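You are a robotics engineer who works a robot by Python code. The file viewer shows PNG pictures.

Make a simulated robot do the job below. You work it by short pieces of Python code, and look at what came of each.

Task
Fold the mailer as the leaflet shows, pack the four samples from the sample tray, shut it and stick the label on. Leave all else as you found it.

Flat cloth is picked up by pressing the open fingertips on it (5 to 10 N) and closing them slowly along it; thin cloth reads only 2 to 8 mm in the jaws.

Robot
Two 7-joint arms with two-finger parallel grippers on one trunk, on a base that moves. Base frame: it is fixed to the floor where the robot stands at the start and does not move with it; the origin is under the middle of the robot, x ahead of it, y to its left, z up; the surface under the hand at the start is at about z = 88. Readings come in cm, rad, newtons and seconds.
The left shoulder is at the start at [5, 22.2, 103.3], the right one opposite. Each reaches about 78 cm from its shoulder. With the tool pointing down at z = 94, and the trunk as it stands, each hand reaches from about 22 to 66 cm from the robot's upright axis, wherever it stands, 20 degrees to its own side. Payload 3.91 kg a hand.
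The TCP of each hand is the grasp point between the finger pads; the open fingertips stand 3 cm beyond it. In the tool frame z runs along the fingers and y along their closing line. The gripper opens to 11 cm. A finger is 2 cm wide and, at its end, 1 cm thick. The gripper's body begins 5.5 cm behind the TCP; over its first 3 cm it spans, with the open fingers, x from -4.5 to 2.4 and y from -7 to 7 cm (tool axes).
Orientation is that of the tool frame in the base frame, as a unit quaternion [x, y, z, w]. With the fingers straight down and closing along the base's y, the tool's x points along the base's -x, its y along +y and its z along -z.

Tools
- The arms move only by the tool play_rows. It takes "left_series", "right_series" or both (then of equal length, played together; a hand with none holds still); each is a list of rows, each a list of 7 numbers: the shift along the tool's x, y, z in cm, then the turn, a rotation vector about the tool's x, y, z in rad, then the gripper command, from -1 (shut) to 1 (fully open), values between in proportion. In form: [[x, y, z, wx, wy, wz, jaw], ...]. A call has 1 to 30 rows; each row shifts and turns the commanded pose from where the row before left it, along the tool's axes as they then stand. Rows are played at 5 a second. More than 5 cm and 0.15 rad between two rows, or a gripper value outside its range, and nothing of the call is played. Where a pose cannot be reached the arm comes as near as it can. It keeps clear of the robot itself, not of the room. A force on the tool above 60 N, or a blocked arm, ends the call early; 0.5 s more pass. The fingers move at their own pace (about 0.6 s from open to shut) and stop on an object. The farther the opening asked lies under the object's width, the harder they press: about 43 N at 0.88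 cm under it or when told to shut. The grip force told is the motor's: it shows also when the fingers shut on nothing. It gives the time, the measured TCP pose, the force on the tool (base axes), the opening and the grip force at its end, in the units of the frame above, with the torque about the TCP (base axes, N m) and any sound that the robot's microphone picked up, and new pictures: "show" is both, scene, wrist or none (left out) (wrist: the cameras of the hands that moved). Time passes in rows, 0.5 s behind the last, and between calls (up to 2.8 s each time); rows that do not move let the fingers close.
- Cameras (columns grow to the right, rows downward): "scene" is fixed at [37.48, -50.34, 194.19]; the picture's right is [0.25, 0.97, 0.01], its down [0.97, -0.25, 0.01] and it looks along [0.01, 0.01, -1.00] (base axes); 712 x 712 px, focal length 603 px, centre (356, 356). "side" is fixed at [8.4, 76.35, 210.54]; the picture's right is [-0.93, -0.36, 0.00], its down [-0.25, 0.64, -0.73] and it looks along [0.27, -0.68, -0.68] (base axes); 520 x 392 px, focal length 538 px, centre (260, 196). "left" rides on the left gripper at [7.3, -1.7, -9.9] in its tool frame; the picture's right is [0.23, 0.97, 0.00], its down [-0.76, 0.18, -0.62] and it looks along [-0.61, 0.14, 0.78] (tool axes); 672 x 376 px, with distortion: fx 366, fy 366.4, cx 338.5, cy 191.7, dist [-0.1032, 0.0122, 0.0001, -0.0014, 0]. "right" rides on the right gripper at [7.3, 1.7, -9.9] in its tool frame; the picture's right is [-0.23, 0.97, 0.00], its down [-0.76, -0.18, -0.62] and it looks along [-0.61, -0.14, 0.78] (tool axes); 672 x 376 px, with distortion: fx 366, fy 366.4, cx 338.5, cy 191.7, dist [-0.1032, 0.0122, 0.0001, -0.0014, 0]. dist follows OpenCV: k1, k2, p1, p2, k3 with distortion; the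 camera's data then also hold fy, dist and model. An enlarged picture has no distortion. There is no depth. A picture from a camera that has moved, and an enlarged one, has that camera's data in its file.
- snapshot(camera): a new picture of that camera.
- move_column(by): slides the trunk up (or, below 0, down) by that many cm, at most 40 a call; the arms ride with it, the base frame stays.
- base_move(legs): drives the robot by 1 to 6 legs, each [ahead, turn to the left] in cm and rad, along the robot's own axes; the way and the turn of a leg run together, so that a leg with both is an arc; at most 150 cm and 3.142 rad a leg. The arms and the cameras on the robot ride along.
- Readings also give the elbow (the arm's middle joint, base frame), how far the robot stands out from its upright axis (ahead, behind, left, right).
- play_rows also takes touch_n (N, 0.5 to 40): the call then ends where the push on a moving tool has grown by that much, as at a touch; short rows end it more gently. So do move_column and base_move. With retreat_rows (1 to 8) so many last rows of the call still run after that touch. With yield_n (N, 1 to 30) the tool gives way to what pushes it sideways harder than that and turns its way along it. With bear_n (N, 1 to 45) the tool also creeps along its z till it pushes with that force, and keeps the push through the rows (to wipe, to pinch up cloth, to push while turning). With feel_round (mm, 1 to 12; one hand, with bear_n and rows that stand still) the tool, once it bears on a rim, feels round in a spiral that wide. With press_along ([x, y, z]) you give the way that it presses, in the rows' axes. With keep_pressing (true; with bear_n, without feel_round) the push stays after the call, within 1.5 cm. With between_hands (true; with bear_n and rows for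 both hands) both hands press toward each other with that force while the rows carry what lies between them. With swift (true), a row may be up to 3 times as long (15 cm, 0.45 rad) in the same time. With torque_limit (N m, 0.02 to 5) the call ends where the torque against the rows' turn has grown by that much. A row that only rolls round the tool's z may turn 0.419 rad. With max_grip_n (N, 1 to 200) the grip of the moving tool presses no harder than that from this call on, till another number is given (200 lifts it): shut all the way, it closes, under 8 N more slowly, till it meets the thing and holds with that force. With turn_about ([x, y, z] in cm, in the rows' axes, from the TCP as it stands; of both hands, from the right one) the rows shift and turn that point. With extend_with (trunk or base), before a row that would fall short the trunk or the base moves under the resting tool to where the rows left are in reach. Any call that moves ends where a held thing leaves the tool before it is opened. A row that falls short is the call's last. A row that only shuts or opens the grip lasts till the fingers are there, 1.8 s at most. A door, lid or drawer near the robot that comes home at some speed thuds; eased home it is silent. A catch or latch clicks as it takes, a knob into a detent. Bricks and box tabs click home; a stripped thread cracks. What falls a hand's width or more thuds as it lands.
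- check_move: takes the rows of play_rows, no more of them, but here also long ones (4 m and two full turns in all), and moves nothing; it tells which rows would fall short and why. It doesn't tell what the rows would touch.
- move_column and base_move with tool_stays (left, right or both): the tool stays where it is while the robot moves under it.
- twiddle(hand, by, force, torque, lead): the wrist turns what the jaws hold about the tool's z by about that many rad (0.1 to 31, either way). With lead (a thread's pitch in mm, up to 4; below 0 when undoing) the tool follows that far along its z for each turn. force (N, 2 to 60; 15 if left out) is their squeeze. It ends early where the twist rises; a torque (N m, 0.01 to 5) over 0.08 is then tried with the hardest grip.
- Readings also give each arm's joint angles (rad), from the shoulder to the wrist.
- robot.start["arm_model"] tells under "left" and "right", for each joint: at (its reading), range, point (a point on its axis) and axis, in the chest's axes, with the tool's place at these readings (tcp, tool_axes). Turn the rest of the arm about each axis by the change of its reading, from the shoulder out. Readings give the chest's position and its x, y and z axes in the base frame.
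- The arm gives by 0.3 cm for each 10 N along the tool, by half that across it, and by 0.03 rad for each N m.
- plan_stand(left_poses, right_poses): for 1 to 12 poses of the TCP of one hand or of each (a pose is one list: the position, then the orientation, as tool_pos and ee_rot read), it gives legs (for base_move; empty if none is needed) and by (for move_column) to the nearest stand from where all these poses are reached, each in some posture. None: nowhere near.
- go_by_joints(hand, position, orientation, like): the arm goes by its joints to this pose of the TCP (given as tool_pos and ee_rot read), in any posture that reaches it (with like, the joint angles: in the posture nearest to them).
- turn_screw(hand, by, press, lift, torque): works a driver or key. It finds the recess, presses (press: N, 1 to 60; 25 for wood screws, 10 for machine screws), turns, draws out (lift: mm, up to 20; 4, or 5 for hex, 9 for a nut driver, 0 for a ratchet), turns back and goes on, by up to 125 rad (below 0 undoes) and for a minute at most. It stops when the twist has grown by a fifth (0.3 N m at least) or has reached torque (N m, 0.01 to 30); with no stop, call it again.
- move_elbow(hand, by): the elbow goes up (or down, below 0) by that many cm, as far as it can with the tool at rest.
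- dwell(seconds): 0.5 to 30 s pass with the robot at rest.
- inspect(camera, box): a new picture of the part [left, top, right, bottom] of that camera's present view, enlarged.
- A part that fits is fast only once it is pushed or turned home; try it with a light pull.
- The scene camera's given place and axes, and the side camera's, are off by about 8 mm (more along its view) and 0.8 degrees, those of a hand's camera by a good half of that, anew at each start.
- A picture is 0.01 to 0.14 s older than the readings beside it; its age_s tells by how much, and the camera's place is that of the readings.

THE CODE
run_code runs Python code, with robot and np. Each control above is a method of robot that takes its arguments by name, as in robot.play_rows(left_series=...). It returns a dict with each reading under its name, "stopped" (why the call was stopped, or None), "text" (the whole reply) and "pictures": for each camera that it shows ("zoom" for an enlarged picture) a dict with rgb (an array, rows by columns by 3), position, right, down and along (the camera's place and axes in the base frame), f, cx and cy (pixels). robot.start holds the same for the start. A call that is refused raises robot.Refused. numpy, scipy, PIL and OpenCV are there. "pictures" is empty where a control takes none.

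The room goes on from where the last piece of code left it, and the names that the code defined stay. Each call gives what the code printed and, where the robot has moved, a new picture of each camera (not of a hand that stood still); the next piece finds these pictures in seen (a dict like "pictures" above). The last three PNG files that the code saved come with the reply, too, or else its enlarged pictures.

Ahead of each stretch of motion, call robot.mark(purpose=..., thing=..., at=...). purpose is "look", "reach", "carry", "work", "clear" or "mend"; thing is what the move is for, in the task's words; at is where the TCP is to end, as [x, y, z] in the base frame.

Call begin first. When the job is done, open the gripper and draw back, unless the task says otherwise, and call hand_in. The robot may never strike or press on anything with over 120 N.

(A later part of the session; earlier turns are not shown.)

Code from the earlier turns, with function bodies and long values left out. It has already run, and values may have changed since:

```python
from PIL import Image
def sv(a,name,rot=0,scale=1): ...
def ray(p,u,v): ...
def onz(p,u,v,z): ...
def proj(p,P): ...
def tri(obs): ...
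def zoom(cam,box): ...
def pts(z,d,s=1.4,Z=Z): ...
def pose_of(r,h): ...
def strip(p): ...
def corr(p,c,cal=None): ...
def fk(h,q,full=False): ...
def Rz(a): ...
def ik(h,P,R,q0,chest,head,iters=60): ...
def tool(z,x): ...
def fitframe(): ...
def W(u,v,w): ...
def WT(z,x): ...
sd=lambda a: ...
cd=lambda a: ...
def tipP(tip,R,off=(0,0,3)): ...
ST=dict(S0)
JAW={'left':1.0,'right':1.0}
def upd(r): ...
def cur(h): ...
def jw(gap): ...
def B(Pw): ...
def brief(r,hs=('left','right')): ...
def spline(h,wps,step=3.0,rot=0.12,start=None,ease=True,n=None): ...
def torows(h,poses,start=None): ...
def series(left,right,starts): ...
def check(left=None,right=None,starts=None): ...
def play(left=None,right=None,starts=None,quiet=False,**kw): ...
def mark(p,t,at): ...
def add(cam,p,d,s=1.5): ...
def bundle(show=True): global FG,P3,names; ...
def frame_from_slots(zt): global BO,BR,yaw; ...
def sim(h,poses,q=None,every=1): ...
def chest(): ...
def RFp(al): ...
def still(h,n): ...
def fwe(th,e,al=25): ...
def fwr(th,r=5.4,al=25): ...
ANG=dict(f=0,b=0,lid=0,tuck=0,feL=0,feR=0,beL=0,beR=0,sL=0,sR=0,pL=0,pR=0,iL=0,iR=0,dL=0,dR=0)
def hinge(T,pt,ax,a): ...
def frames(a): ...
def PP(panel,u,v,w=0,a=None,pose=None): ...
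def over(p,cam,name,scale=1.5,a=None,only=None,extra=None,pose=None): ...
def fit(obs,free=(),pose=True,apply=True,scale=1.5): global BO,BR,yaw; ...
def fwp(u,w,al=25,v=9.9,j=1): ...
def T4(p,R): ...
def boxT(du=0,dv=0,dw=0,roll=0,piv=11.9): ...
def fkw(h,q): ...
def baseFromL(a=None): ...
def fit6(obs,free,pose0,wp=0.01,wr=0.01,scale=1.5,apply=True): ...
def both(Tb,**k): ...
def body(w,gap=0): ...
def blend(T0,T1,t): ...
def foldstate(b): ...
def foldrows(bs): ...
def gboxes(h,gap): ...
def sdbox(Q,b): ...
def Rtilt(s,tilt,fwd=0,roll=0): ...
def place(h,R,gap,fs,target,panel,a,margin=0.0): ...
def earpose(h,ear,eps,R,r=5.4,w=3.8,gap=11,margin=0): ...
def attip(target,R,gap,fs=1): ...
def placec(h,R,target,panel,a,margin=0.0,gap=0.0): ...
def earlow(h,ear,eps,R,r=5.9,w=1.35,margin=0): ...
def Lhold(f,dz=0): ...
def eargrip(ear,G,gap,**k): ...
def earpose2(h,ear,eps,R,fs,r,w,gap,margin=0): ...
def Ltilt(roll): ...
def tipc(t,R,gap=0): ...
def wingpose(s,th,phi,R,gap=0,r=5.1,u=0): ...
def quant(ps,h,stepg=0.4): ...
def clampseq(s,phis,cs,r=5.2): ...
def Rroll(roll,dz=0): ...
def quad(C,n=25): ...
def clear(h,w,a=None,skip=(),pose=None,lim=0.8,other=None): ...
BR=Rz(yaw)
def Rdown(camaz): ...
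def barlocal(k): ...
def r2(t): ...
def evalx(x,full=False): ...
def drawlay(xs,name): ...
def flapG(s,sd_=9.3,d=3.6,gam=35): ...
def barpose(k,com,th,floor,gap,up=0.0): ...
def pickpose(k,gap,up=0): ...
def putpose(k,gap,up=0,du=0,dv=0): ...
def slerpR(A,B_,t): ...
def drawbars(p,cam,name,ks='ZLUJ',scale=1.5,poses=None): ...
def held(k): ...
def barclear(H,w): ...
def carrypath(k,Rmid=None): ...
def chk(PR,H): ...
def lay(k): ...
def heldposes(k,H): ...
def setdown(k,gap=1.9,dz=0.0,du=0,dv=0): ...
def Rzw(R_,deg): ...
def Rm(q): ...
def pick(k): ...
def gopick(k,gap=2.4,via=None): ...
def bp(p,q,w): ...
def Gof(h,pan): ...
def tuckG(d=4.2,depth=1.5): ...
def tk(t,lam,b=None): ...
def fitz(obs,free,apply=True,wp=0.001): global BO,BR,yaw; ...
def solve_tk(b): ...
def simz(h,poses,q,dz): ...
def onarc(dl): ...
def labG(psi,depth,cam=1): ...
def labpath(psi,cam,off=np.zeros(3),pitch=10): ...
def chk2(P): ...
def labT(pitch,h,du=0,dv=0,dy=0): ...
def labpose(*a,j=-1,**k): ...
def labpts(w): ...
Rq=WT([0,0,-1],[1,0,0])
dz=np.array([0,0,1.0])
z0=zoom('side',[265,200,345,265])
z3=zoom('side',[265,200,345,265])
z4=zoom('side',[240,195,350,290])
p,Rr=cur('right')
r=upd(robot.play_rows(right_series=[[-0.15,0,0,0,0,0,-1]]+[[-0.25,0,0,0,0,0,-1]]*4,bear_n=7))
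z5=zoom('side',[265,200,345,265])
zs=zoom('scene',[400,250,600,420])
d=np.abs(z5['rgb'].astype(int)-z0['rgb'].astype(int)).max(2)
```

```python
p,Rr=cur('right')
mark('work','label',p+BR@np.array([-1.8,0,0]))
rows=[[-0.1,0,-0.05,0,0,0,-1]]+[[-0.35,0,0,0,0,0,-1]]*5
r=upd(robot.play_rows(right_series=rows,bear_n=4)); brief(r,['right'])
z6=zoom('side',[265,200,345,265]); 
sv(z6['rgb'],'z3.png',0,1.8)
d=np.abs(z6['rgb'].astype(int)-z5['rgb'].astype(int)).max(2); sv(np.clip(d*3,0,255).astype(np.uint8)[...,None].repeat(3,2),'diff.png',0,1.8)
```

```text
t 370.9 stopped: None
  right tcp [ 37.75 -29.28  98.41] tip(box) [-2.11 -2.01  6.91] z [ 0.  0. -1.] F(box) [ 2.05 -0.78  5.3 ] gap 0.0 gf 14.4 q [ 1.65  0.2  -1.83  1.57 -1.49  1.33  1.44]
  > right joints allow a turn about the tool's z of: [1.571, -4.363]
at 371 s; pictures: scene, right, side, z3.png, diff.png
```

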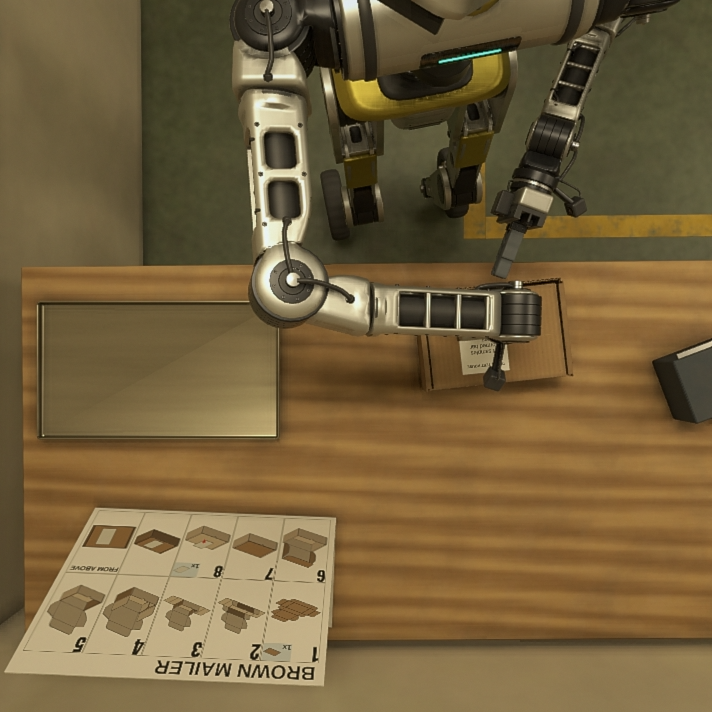

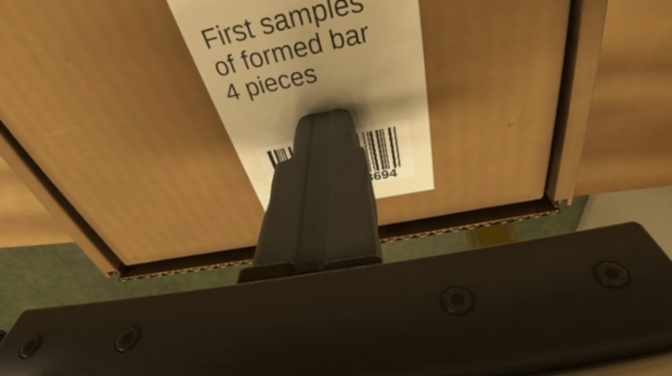

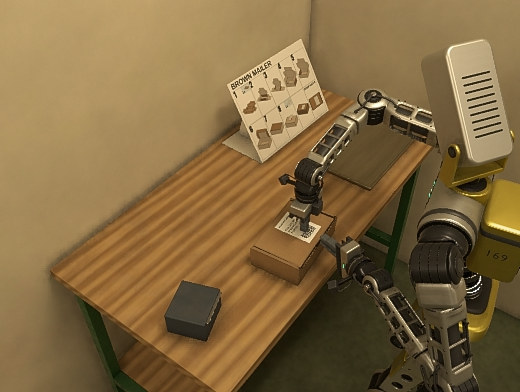

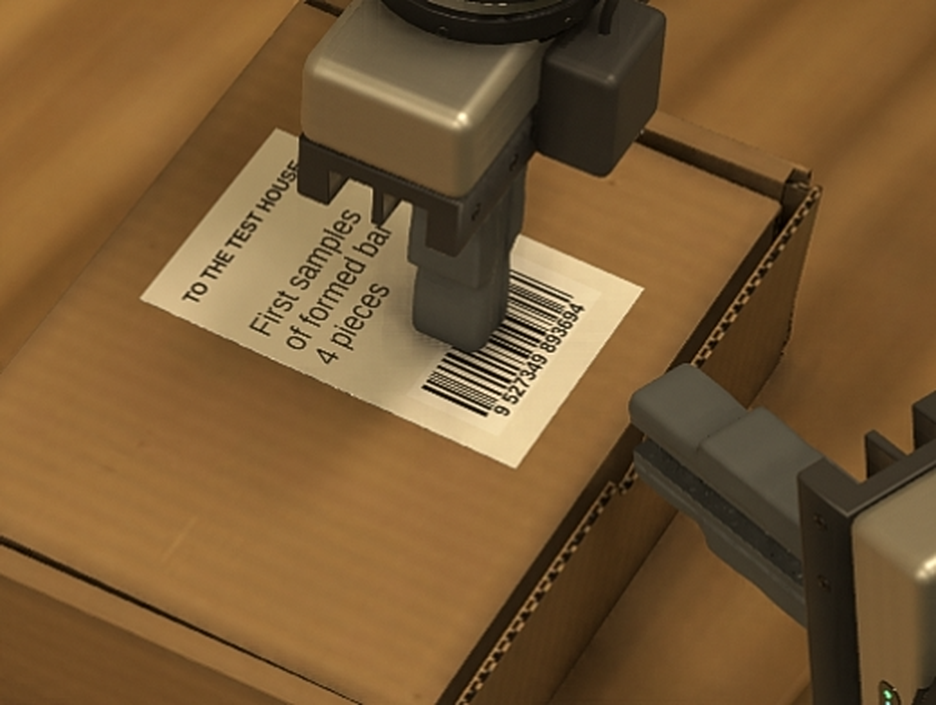

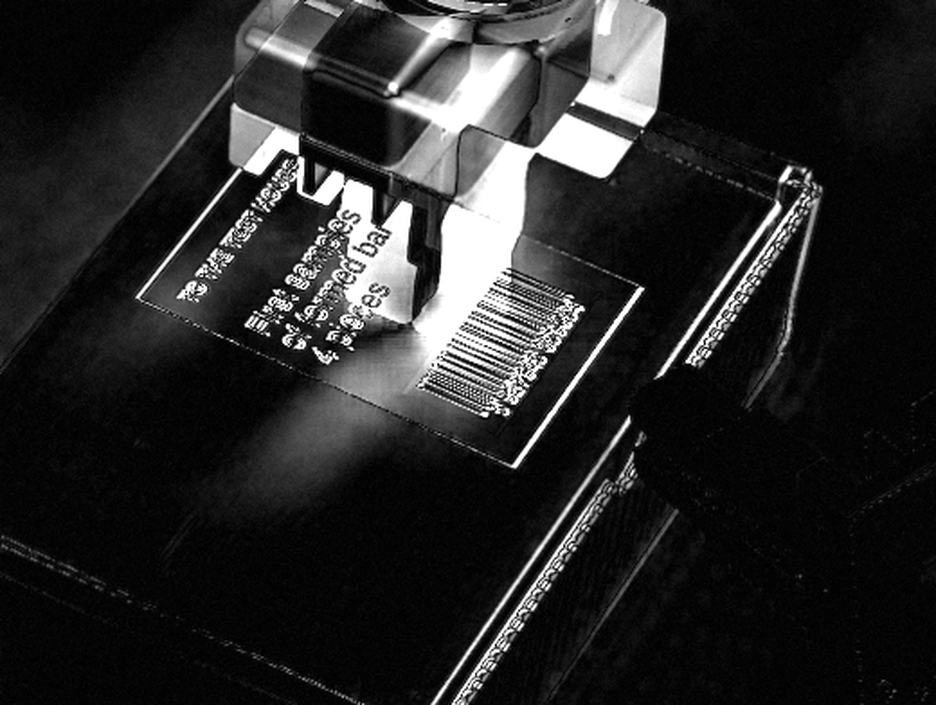

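```python
p,Rr=cur('right')
mark('work','label',tipc((-4.1,-2.05,7.0),Rq)[0])
rows=[[-0.5,0,0,0,0,0,-1]]*4
r=upd(robot.play_rows(right_series=rows,bear_n=3.5)); 
r=upd(robot.play_rows(right_series=[[0,0,0,0,0,0,-1]]*7,bear_n=14)); brief(r,['right'])
JAW['right']=-1
p,Rr=cur('right')
mark('work','label',tipc((4.0,-2.05,7.2),Rq)[0])
wps=[(p+1.0*dz,Rq,-1),tipc((0,-2.05,8.8),Rq),tipc((3.8,-2.05,8.3),Rq),tipc((4.0,-2.05,7.85),Rq)]
r=play(right=spline('right',wps,step=1.6))
p,Rr=cur('right')
r=play(right=spline('right',[(p-1.1*dz,Rq,-1)],n=5,ease=False),touch_n=5)
r=upd(robot.play_rows(right_series=[[0,0,0,0,0,0,-1]]*7,bear_n=14)); brief(r,['right'])
z7=zoom('side',[265,200,345,265]); sv(z7['rgb'],'z3.png',0,1.8)
```

```text
t 373.6 stopped: None
  right tcp [ 35.58 -28.94  98.3 ] tip(box) [-4.3  -2.03  6.8 ] z [ 0.01  0.   -1.  ] F(box) [ 0.2  -1.89 13.  ] gap 0.0 gf 14.5 q [ 1.66  0.2  -1.83  1.66 -1.51  1.32  1.52]
  > right joints allow a turn about the tool's z of: [1.92, -4.363]
t 375.6 stopped: None
  right tcp [ 43.78 -30.25  98.54] tip(box) [ 3.96 -2.04  7.04] z [-0.01 -0.   -1.  ] F(box) [-2.32 -0.07  6.6 ] gap 0.0 gf 14.4 q [ 1.62  0.13 -1.8   1.27 -1.45  1.38  1.2 ]
  > right joints allow a turn about the tool's z of: [1.745, -4.189]
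t 376.8 stopped: stopped in row 3 (right hand): the force on the tool changed by as much as was asked; the commanded pose now lies on the row's line, as far along as the tool got
  right tcp [ 43.83 -30.26  98.54] tip(box) [ 4.02 -2.04  7.04] z [-0.01 -0.   -1.  ] F(box) [-2.42 -0.69  3.2 ] gap 0.0 gf 14.5 q [ 1.62  0.13 -1.8   1.27 -1.45  1.38  1.2 ]
  > right joints allow a turn about the tool's z of: [1.745, -4.189]
  > stopped in row 3 (right hand): the force on the tool changed by as much as was asked; the commanded pose now lies on the row's line, as far along as the tool got
t 378.4 stopped: None
  right tcp [ 43.81 -30.27  98.49] tip(box) [ 4.03 -2.03  6.99] z [ 0.01  0.   -1.  ] F(box) [-1.61 -0.06 13.2 ] gap 0.0 gf 14.5 q [ 1.62  0.13 -1.8   1.28 -1.46  1.36  1.21]
  > right joints allow a turn about the tool's z of: [1.745, -4.189]
at 378 s; pictures: scene, right, side, z3.png
```

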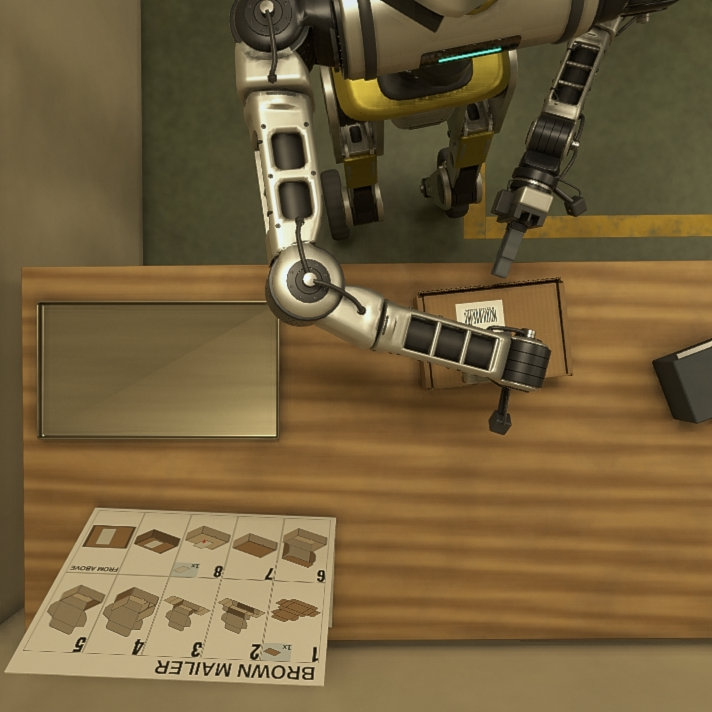

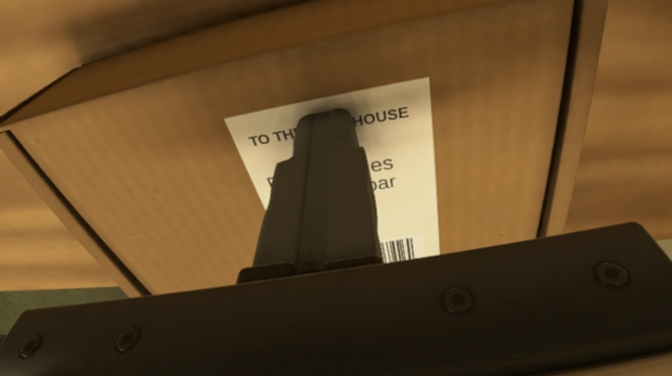

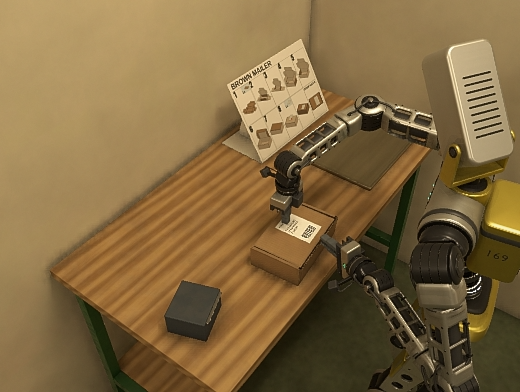

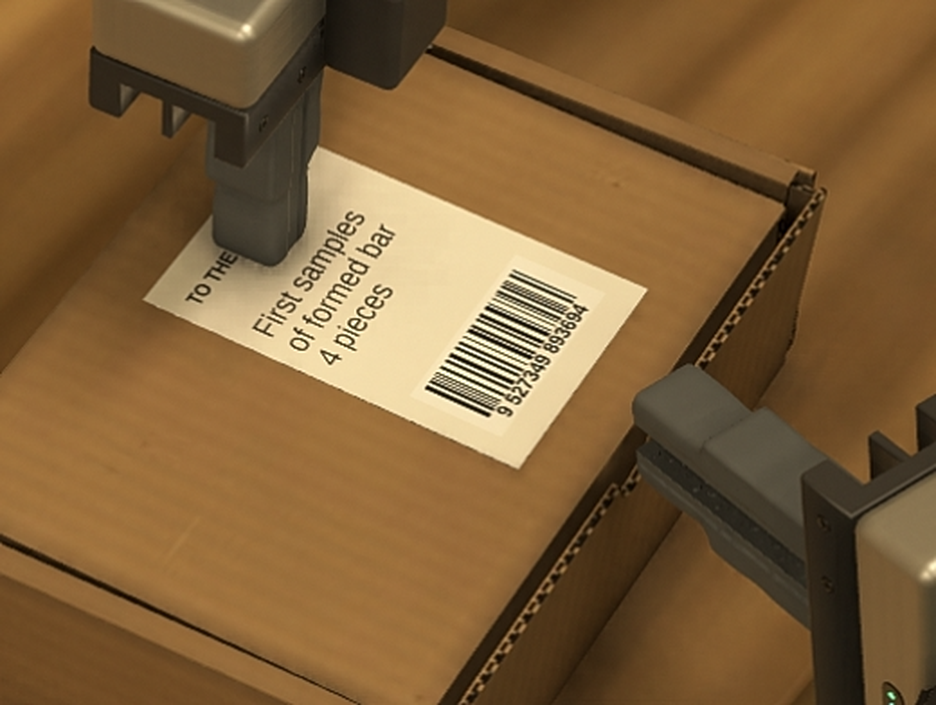

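```python
pr,Rr=cur('right'); pl,Rl_=cur('left')
wr=[(pr+3.5*dz,Rq,-1),(pr+np.array([-3,-5,10.0]),Rq,0.2),(pr+np.array([-9,-17,14.0]),Rq,1)]
Rl2=Rz(np.radians(15))@Rl_
wl=[(pl+np.array([-1.5,1.8,3.0]),Rl_,jw(0.8)),(pl+np.array([-2.0,7.0,8.0]),slerpR(Rl_,Rl2,0.5),0.2),(pl+np.array([-1.0,14.0,11.0]),Rl2,1)]
Rp=spline('right',wr,n=12); Lp=spline('left',wl,n=12)
check(left=Lp,right=Rp)
for a_,b_ in zip(Lp,Rp): print(a_[0].round(1),round(a_[2],2),clear('left',a_,ANG,skip=('label',),other=b_),'|',b_[0].round(1),round(b_[2],2),clear('right',b_,ANG,skip=('label',)))
```

```text
12 rows; left hand would fall short: row 3, 4, 5, 6, 7, 8, 9, 10, 11 (row 3: joint 4 at its end (1 is at the shoulder); short by 0.9 cm and 0.0 rad; the last pose is in reach with the trunk moved by -30.0 cm; with extend_with the robot looks for a place from which the rows are in reach)
[ 28.1 -23.3  99.5] -0.87 [] | [ 43.8 -30.3  99.9] -1.0 []
[ 27.5 -22.7 100.6] -0.86 [] | [ 43.8 -30.3 101.7] -1.0 []
[ 27.  -21.9 101.8] -0.85 [] | [ 43.6 -30.6 103.6] -0.75 []
[ 26.8 -20.8 103.1] -0.6 [] | [ 42.8 -32.  105.7] -0.41 []
[ 26.7 -19.5 104.5] -0.33 [] | [ 41.6 -33.9 107.5] -0.05 []
[ 26.6 -18.  105.8] -0.04 [] | [ 40.5 -35.9 108.9] 0.25 []
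[ 26.5 -16.5 106.9] 0.23 [] | [ 39.4 -37.9 110. ] 0.41 []
[ 26.6 -14.9 107.8] 0.42 [] | [ 38.3 -40.  111. ] 0.56 []
[ 26.8 -13.3 108.5] 0.6 [] | [ 37.3 -42.1 111.7] 0.7 []
[ 27.1 -11.9 109.1] 0.77 [] | [ 36.3 -44.1 112.2] 0.82 []
[ 27.3 -10.6 109.5] 0.9 [] | [ 35.5 -45.9 112.4] 0.92 []
[ 27.5  -9.7 109.8] 1.0 [] | [ 34.8 -47.3 112.5] 1.0 []
at 378 s; pictures: scene, side
```

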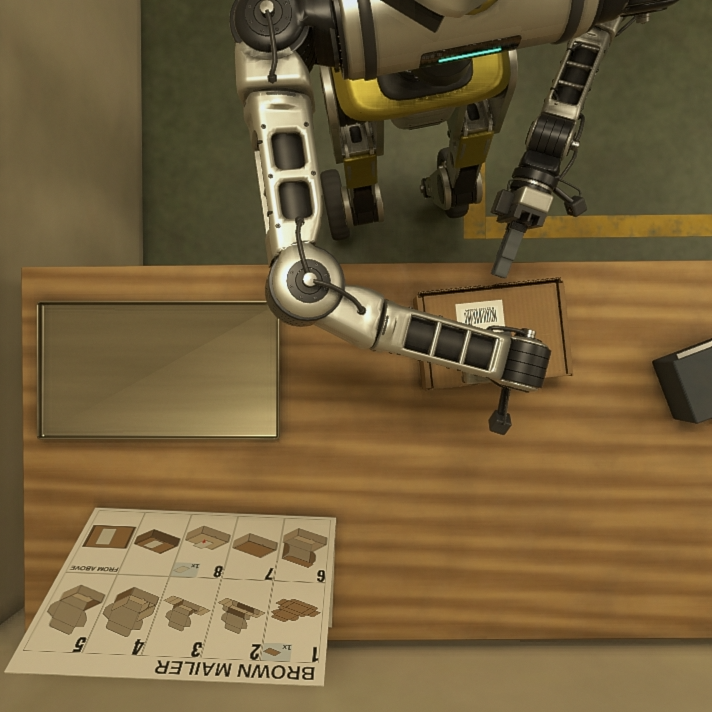

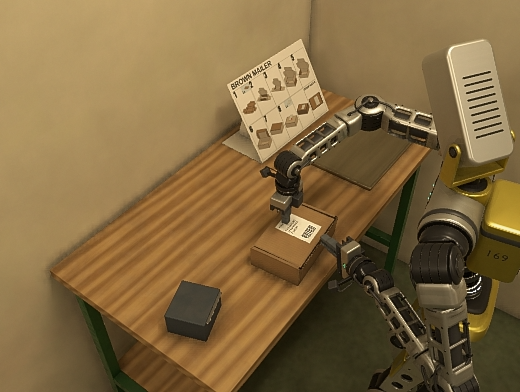

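```python
for yaw,e,m0,m1 in ((15,(4.0,20,8.0),(0.3,2.5,2.0),(2.2,9,5.5)),(0,(4.0,20,8.0),(0.3,2.5,2.0),(2.2,9,5.5)),(25,(5.0,21,8.0),(0.6,2.5,2.0),(3.0,9,5.5))):
    Rl2=Rz(np.radians(yaw))@Rl_
    wl=[(pl+np.array(m0),Rl_,jw(0.8)),(pl+np.array(m1),slerpR(Rl_,Rl2,0.4),-0.2),(pl+np.array(e),Rl2,1)]
    Lp=spline('left',wl,n=12)
    print(yaw,e); check(left=Lp,right=Rp)
    print([clear('left',a_,ANG,skip=('label',),other=b_,lim=2.0) for a_,b_ in zip(Lp,Rp)])
print(ST['left_elbow'],ST['chest position'])
```

```text
15 (4.0, 20, 8.0)
12 rows; left hand would fall short: row 4, 5, 6, 7, 8, 9 (row 4: joint 4 at its end (1 is at the shoulder); short by 2.2 cm and 0.035 rad; the last pose is in reach with the trunk moved by -30.0 cm; with extend_with the robot looks for a place from which the rows are in reach)
[[], [], [], [], [], [], [], [], [], [], [], []]
0 (4.0, 20, 8.0)
12 rows; left hand would fall short: row 4, 5, 6, 7, 8 (row 4: joint 4 at its end (1 is at the shoulder); short by 2.1 cm and 0.0 rad; another posture of the arm reaches the last pose; with extend_with the robot looks for a place from which the rows are in reach)
[[], [], [], [], [], [], [], [], [], [], [], []]
25 (5.0, 21, 8.0)
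12 rows; left hand would fall short: row 4, 5, 6, 7, 8, 10 (row 4: joint 4 at its end (1 is at the shoulder); short by 2.1 cm and 0.052 rad; the last pose is in reach with the trunk moved by -30.0 cm; with extend_with the robot looks for a place from which the rows are in reach)
[[], [], [], [], [], [], [], [], [], [], [], []]
[-8.37, 5.18, 96.25] [-4.85, -26.92, 122.09]
at 378 s; pictures: scene, side
```

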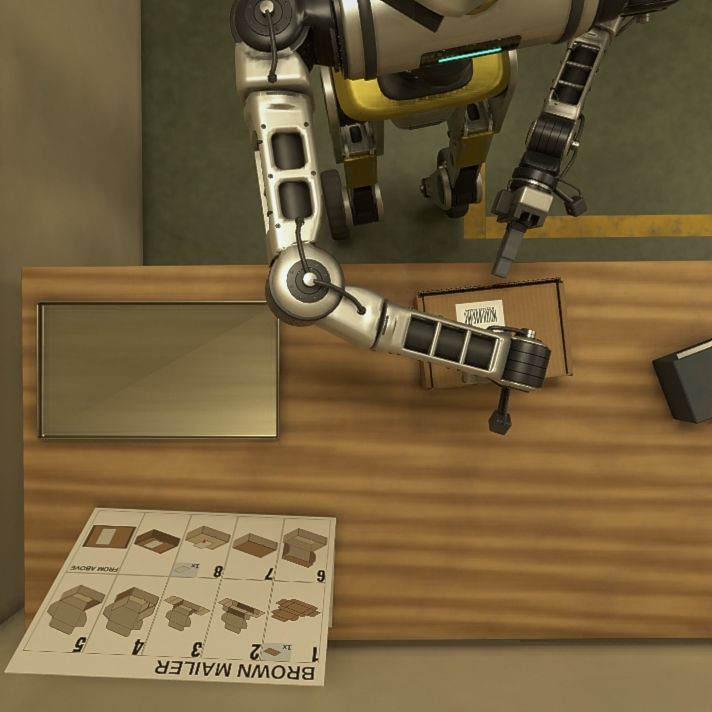

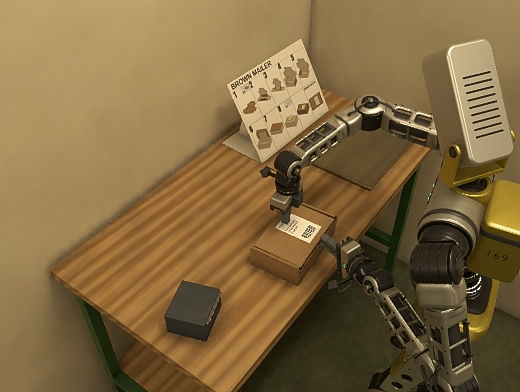

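```python
for yaw,e,m0,m1 in ((10,(6.0,23,3.0),(1.0,2.5,0.7),(3.5,10,1.5)),(0,(6.0,23,3.0),(1.2,2.5,0.7),(4.2,10,1.5)),(20,(7.0,24,3.0),(1.5,2.5,0.7),(5.0,10,1.5))):
    Rl2=Rz(np.radians(yaw))@Rl_
    wl=[(pl+np.array(m0),Rl_,jw(0.8)),(pl+np.array(m1),slerpR(Rl_,Rl2,0.4),jw(0.8)),(pl+np.array(e),Rl2,1)]
    Lp=spline('left',wl,n=12)
    print(yaw,e); check(left=Lp,right=Rp)
    print([clear('left',a_,ANG,skip=('label',),other=b_,lim=2.0) for a_,b_ in zip(Lp,Rp)])
```

```text
10 (6.0, 23, 3.0)
12 rows; every row is in reach
[[('f', 'tip-', 1.84)], [], [], [], [], [], [], [], [], [], [], []]
0 (6.0, 23, 3.0)
12 rows; every row is in reach
[[('f', 'tip-', 1.79)], [], [], [], [], [], [], [], [], [], [], []]
20 (7.0, 24, 3.0)
12 rows; every row is in reach
[[('f', 'tip-', 1.74)], [], [], [], [], [], [], [], [], [], [], []]
at 378 s; pictures: scene, side
```

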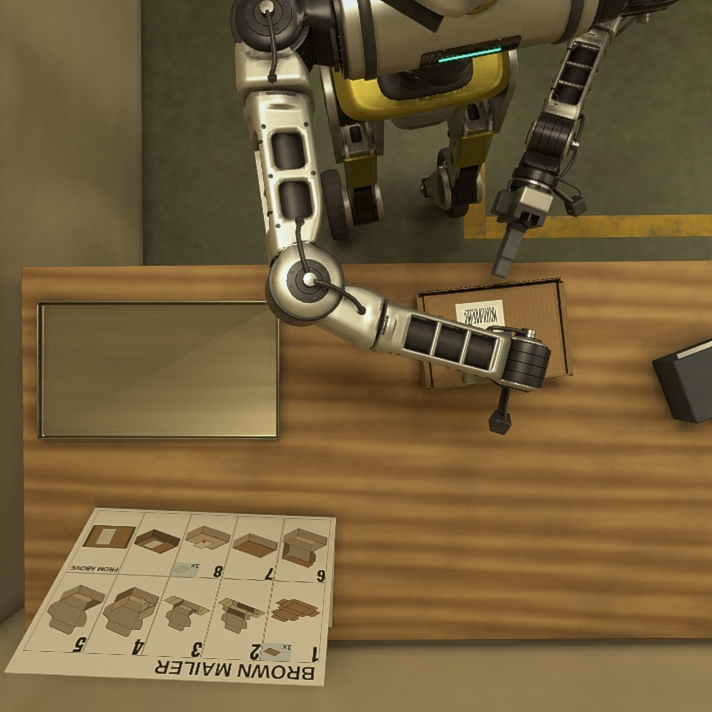

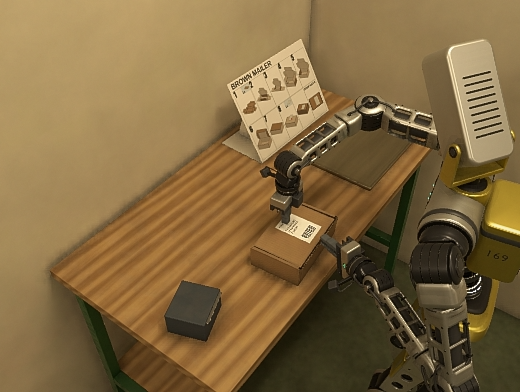

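```python
Rl2=Rz(np.radians(10))@Rl_
wl=[(pl+np.array((1.0,2.5,0.8)),Rl_,jw(0.8)),(pl+np.array((3.6,11,1.7)),slerpR(Rl_,Rl2,0.4),jw(0.8)),(pl+np.array((6.0,24,3.2)),Rl2,1)]
Lp=spline('left',wl,n=13); Rp=spline('right',wr,n=13)
check(left=Lp,right=Rp)
mark('clear','mailer',Rp[-1][0])
r=play(left=Lp,right=Rp,max_grip_n=200)
zs=zoom('scene',[400,250,600,420]); sv(zs['rgb'],'zs.png',0,1.4)
z4=zoom('side',[240,195,350,290]); sv(z4['rgb'],'z4.png',0,2.0)
```

```text
13 rows; every row is in reach
t 381.4 stopped: None
  left tcp [ 34.58   0.35 101.95] tip(box) [-7.1  25.93 13.03] z [ 0.95 -0.26 -0.14] F(box) [ 0.18 -0.48  0.5 ] gap 10.93 gf 0.1 q [-0.87  0.89  0.37  2.33  0.24 -0.04 -0.9 ]
  right tcp [ 34.8  -47.21 111.84] tip(box) [ -2.21 -20.2   20.34] z [-0.01 -0.   -1.  ] F(box) [-0.51 -0.59 -0.2 ] gap 10.99 gf 0.0 q [ 1.89  0.79 -1.67  1.89 -1.31  1.62  1.18]
  > left joints allow a turn about the tool's z of: [3.84, -5.411]
  > right joints allow a turn about the tool's z of: [1.92, -4.189]
at 381 s; pictures: scene, right, left, side, zs.png, z4.png
```

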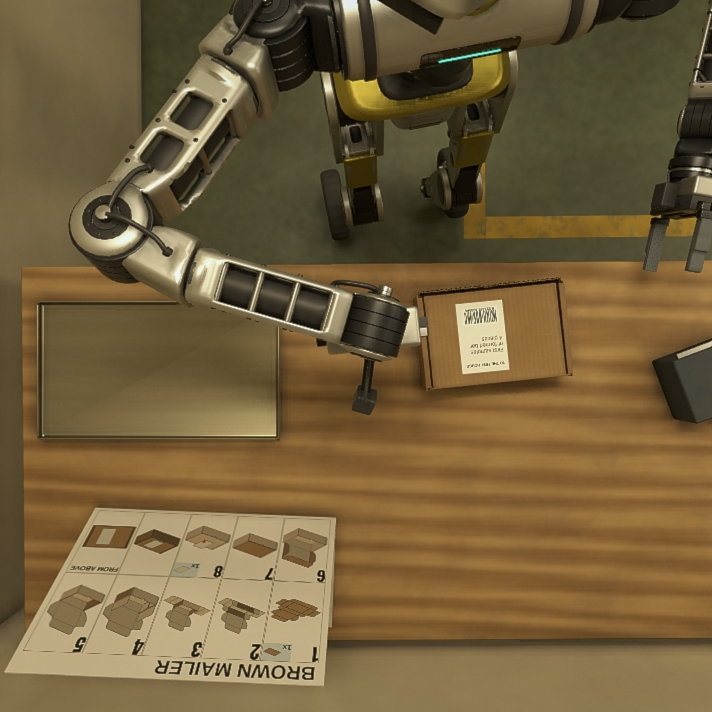

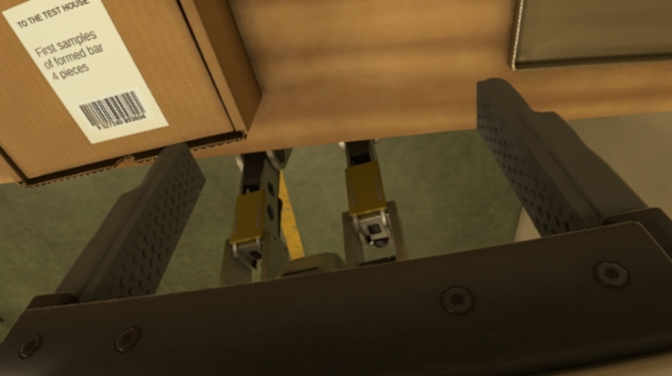

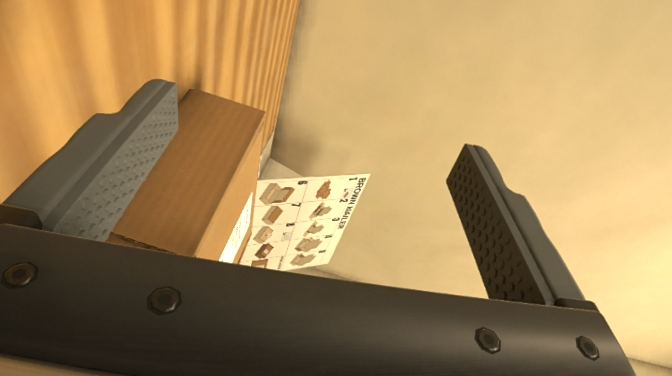

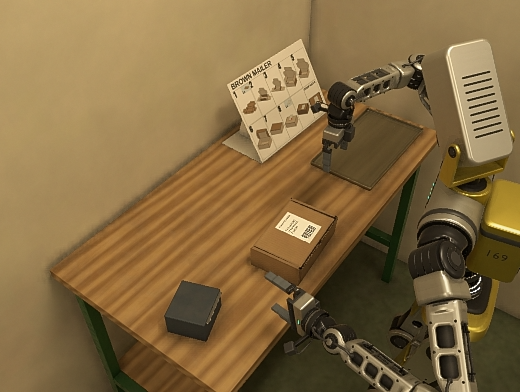

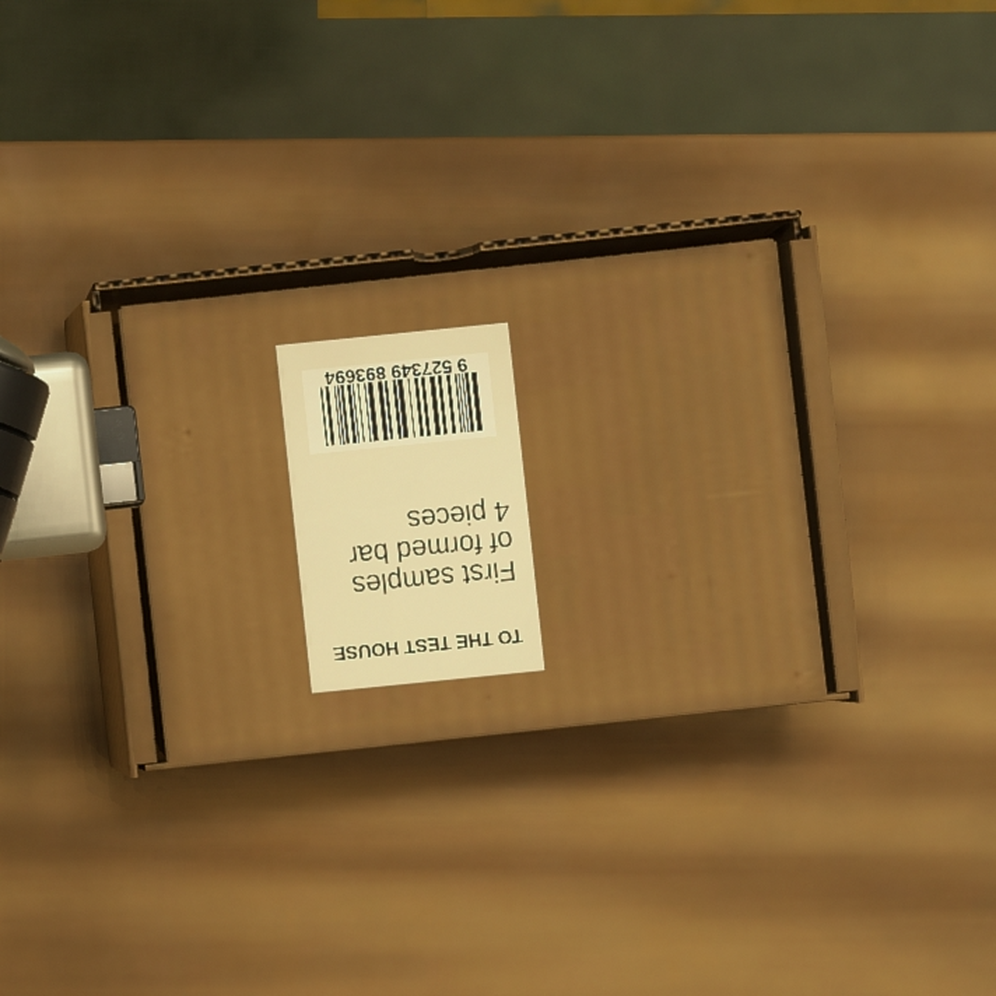

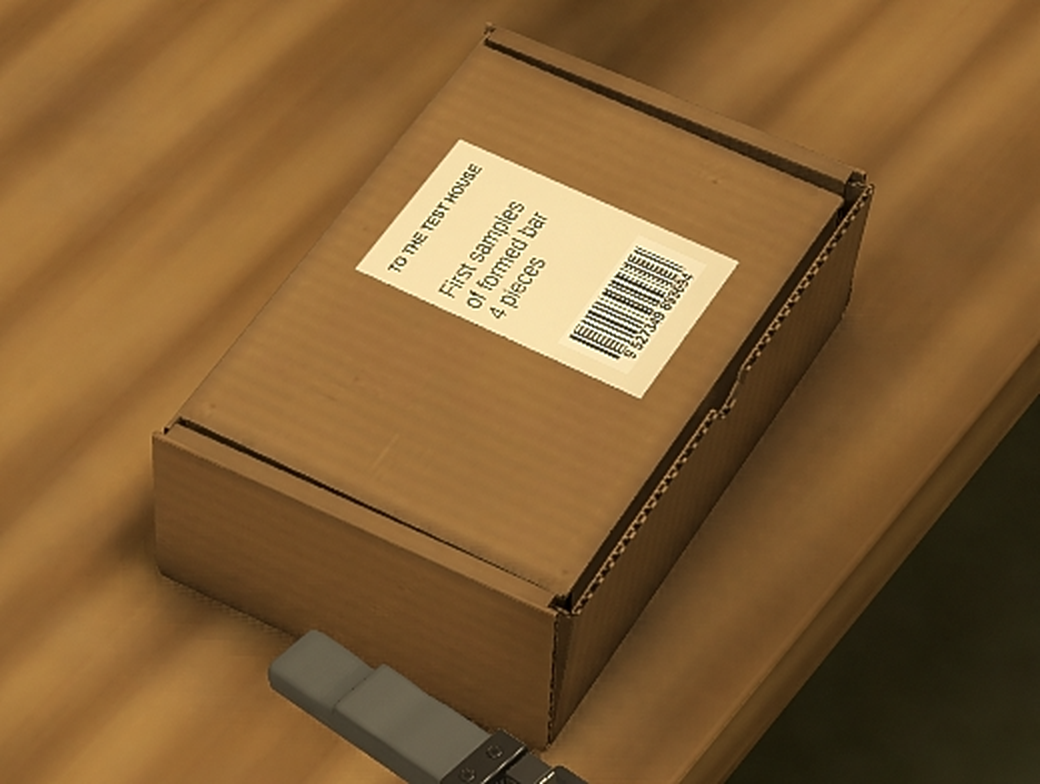

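```python
cs=corr(zs,'scene')
Lc=np.array([B(onz(cs,q[0]/1.4,q[1]/1.4,88.5+w)) for q,w in (((276,345),6.95),((508,323),6.95),((544,670),7.28),((311,693),7.28))])
Bc=np.array([B(onz(cs,q[0]/1.4,q[1]/1.4,88.5+7.3)) for q in ((84,301),(817,226),(860,702),(133,777))])
print(Lc,Bc,'label centre rel. box',Lc.mean(0)-Bc.mean(0))
r=upd(robot.dwell(seconds=3)); print([l for l in r['text'].splitlines() if 'sound' in l.lower() or 'force' in l])
z8=zoom('side',[240,195,350,290])
d=np.abs(z8['rgb'].astype(int)-z4['rgb'].astype(int)).max(2); print('changed px',(d>50).sum())
s1=robot.snapshot(camera='scene')['pictures']['scene']['rgb']; s0=robot.start['pictures']['scene']['rgb']
Image.fromarray(np.hstack([s0,s1]).astype(np.uint8)).save('cmp.png')
t1=robot.snapshot(camera='side')['pictures']['side']['rgb']; t0=robot.start['pictures']['side']['rgb']
Image.fromarray(np.hstack([t0,t1]).astype(np.uint8)).save('cmp2.png')
```

```text
[[-5.85 -5.81  6.95]
 [-5.79  1.79  6.95]
 [ 5.59  1.72  7.28]
 [ 5.56 -5.89  7.28]] [[ -7.9  -11.94   7.3 ]
 [ -7.87  12.01   7.3 ]
 [  7.67  11.81   7.3 ]
 [  7.7  -11.94   7.3 ]] label centre rel. box [-0.02 -2.03 -0.18]
['left_contact_force: [-0.1, -0.1, -0.2]', 'left_mean force: [-0.07, -0.07, -0.04]', 'left_gripper_force: 0.1', 'right_contact_force: [0.3, 0.2, -0.3]', 'right_mean force: [-0.03, 0.02, 0.13]', 'right_gripper_force: 0.0']
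changed px 20
at 384 s; pictures: scene, side, cmp.png, cmp2.png
```

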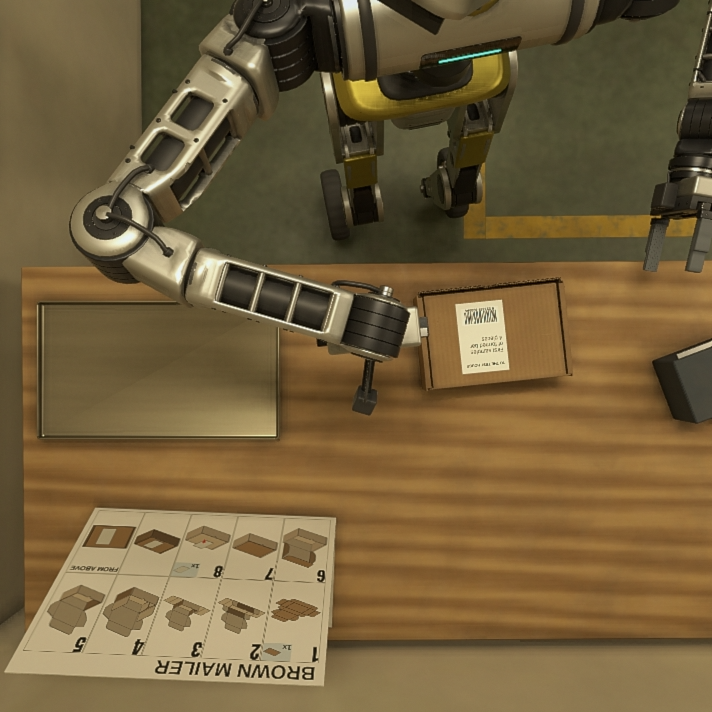

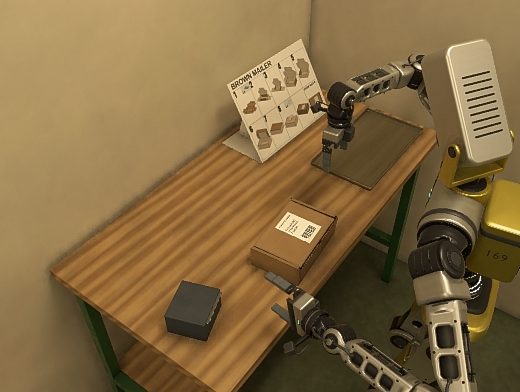

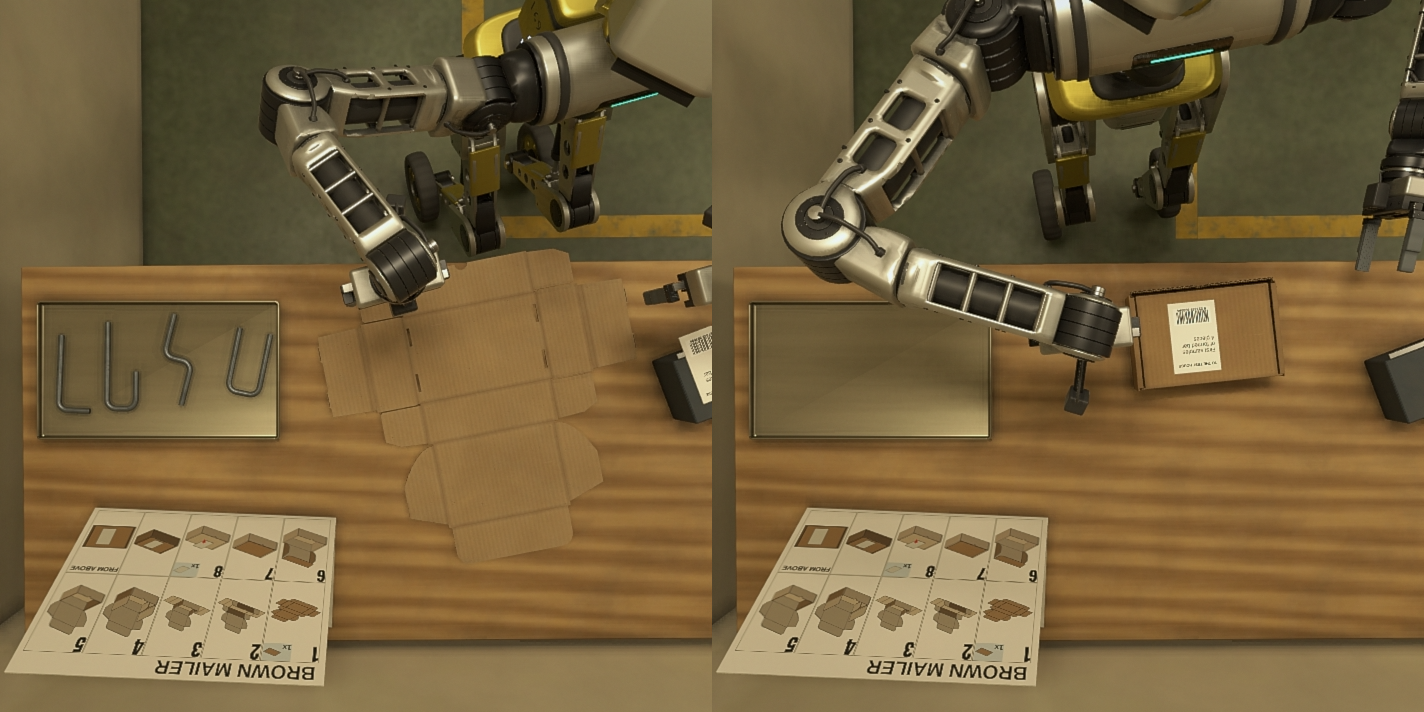

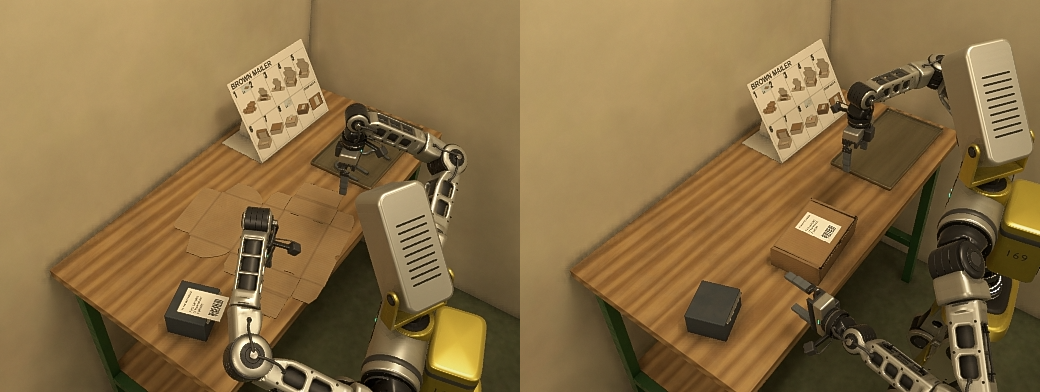

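Request:
hand_in()

```text
Handed in.
```

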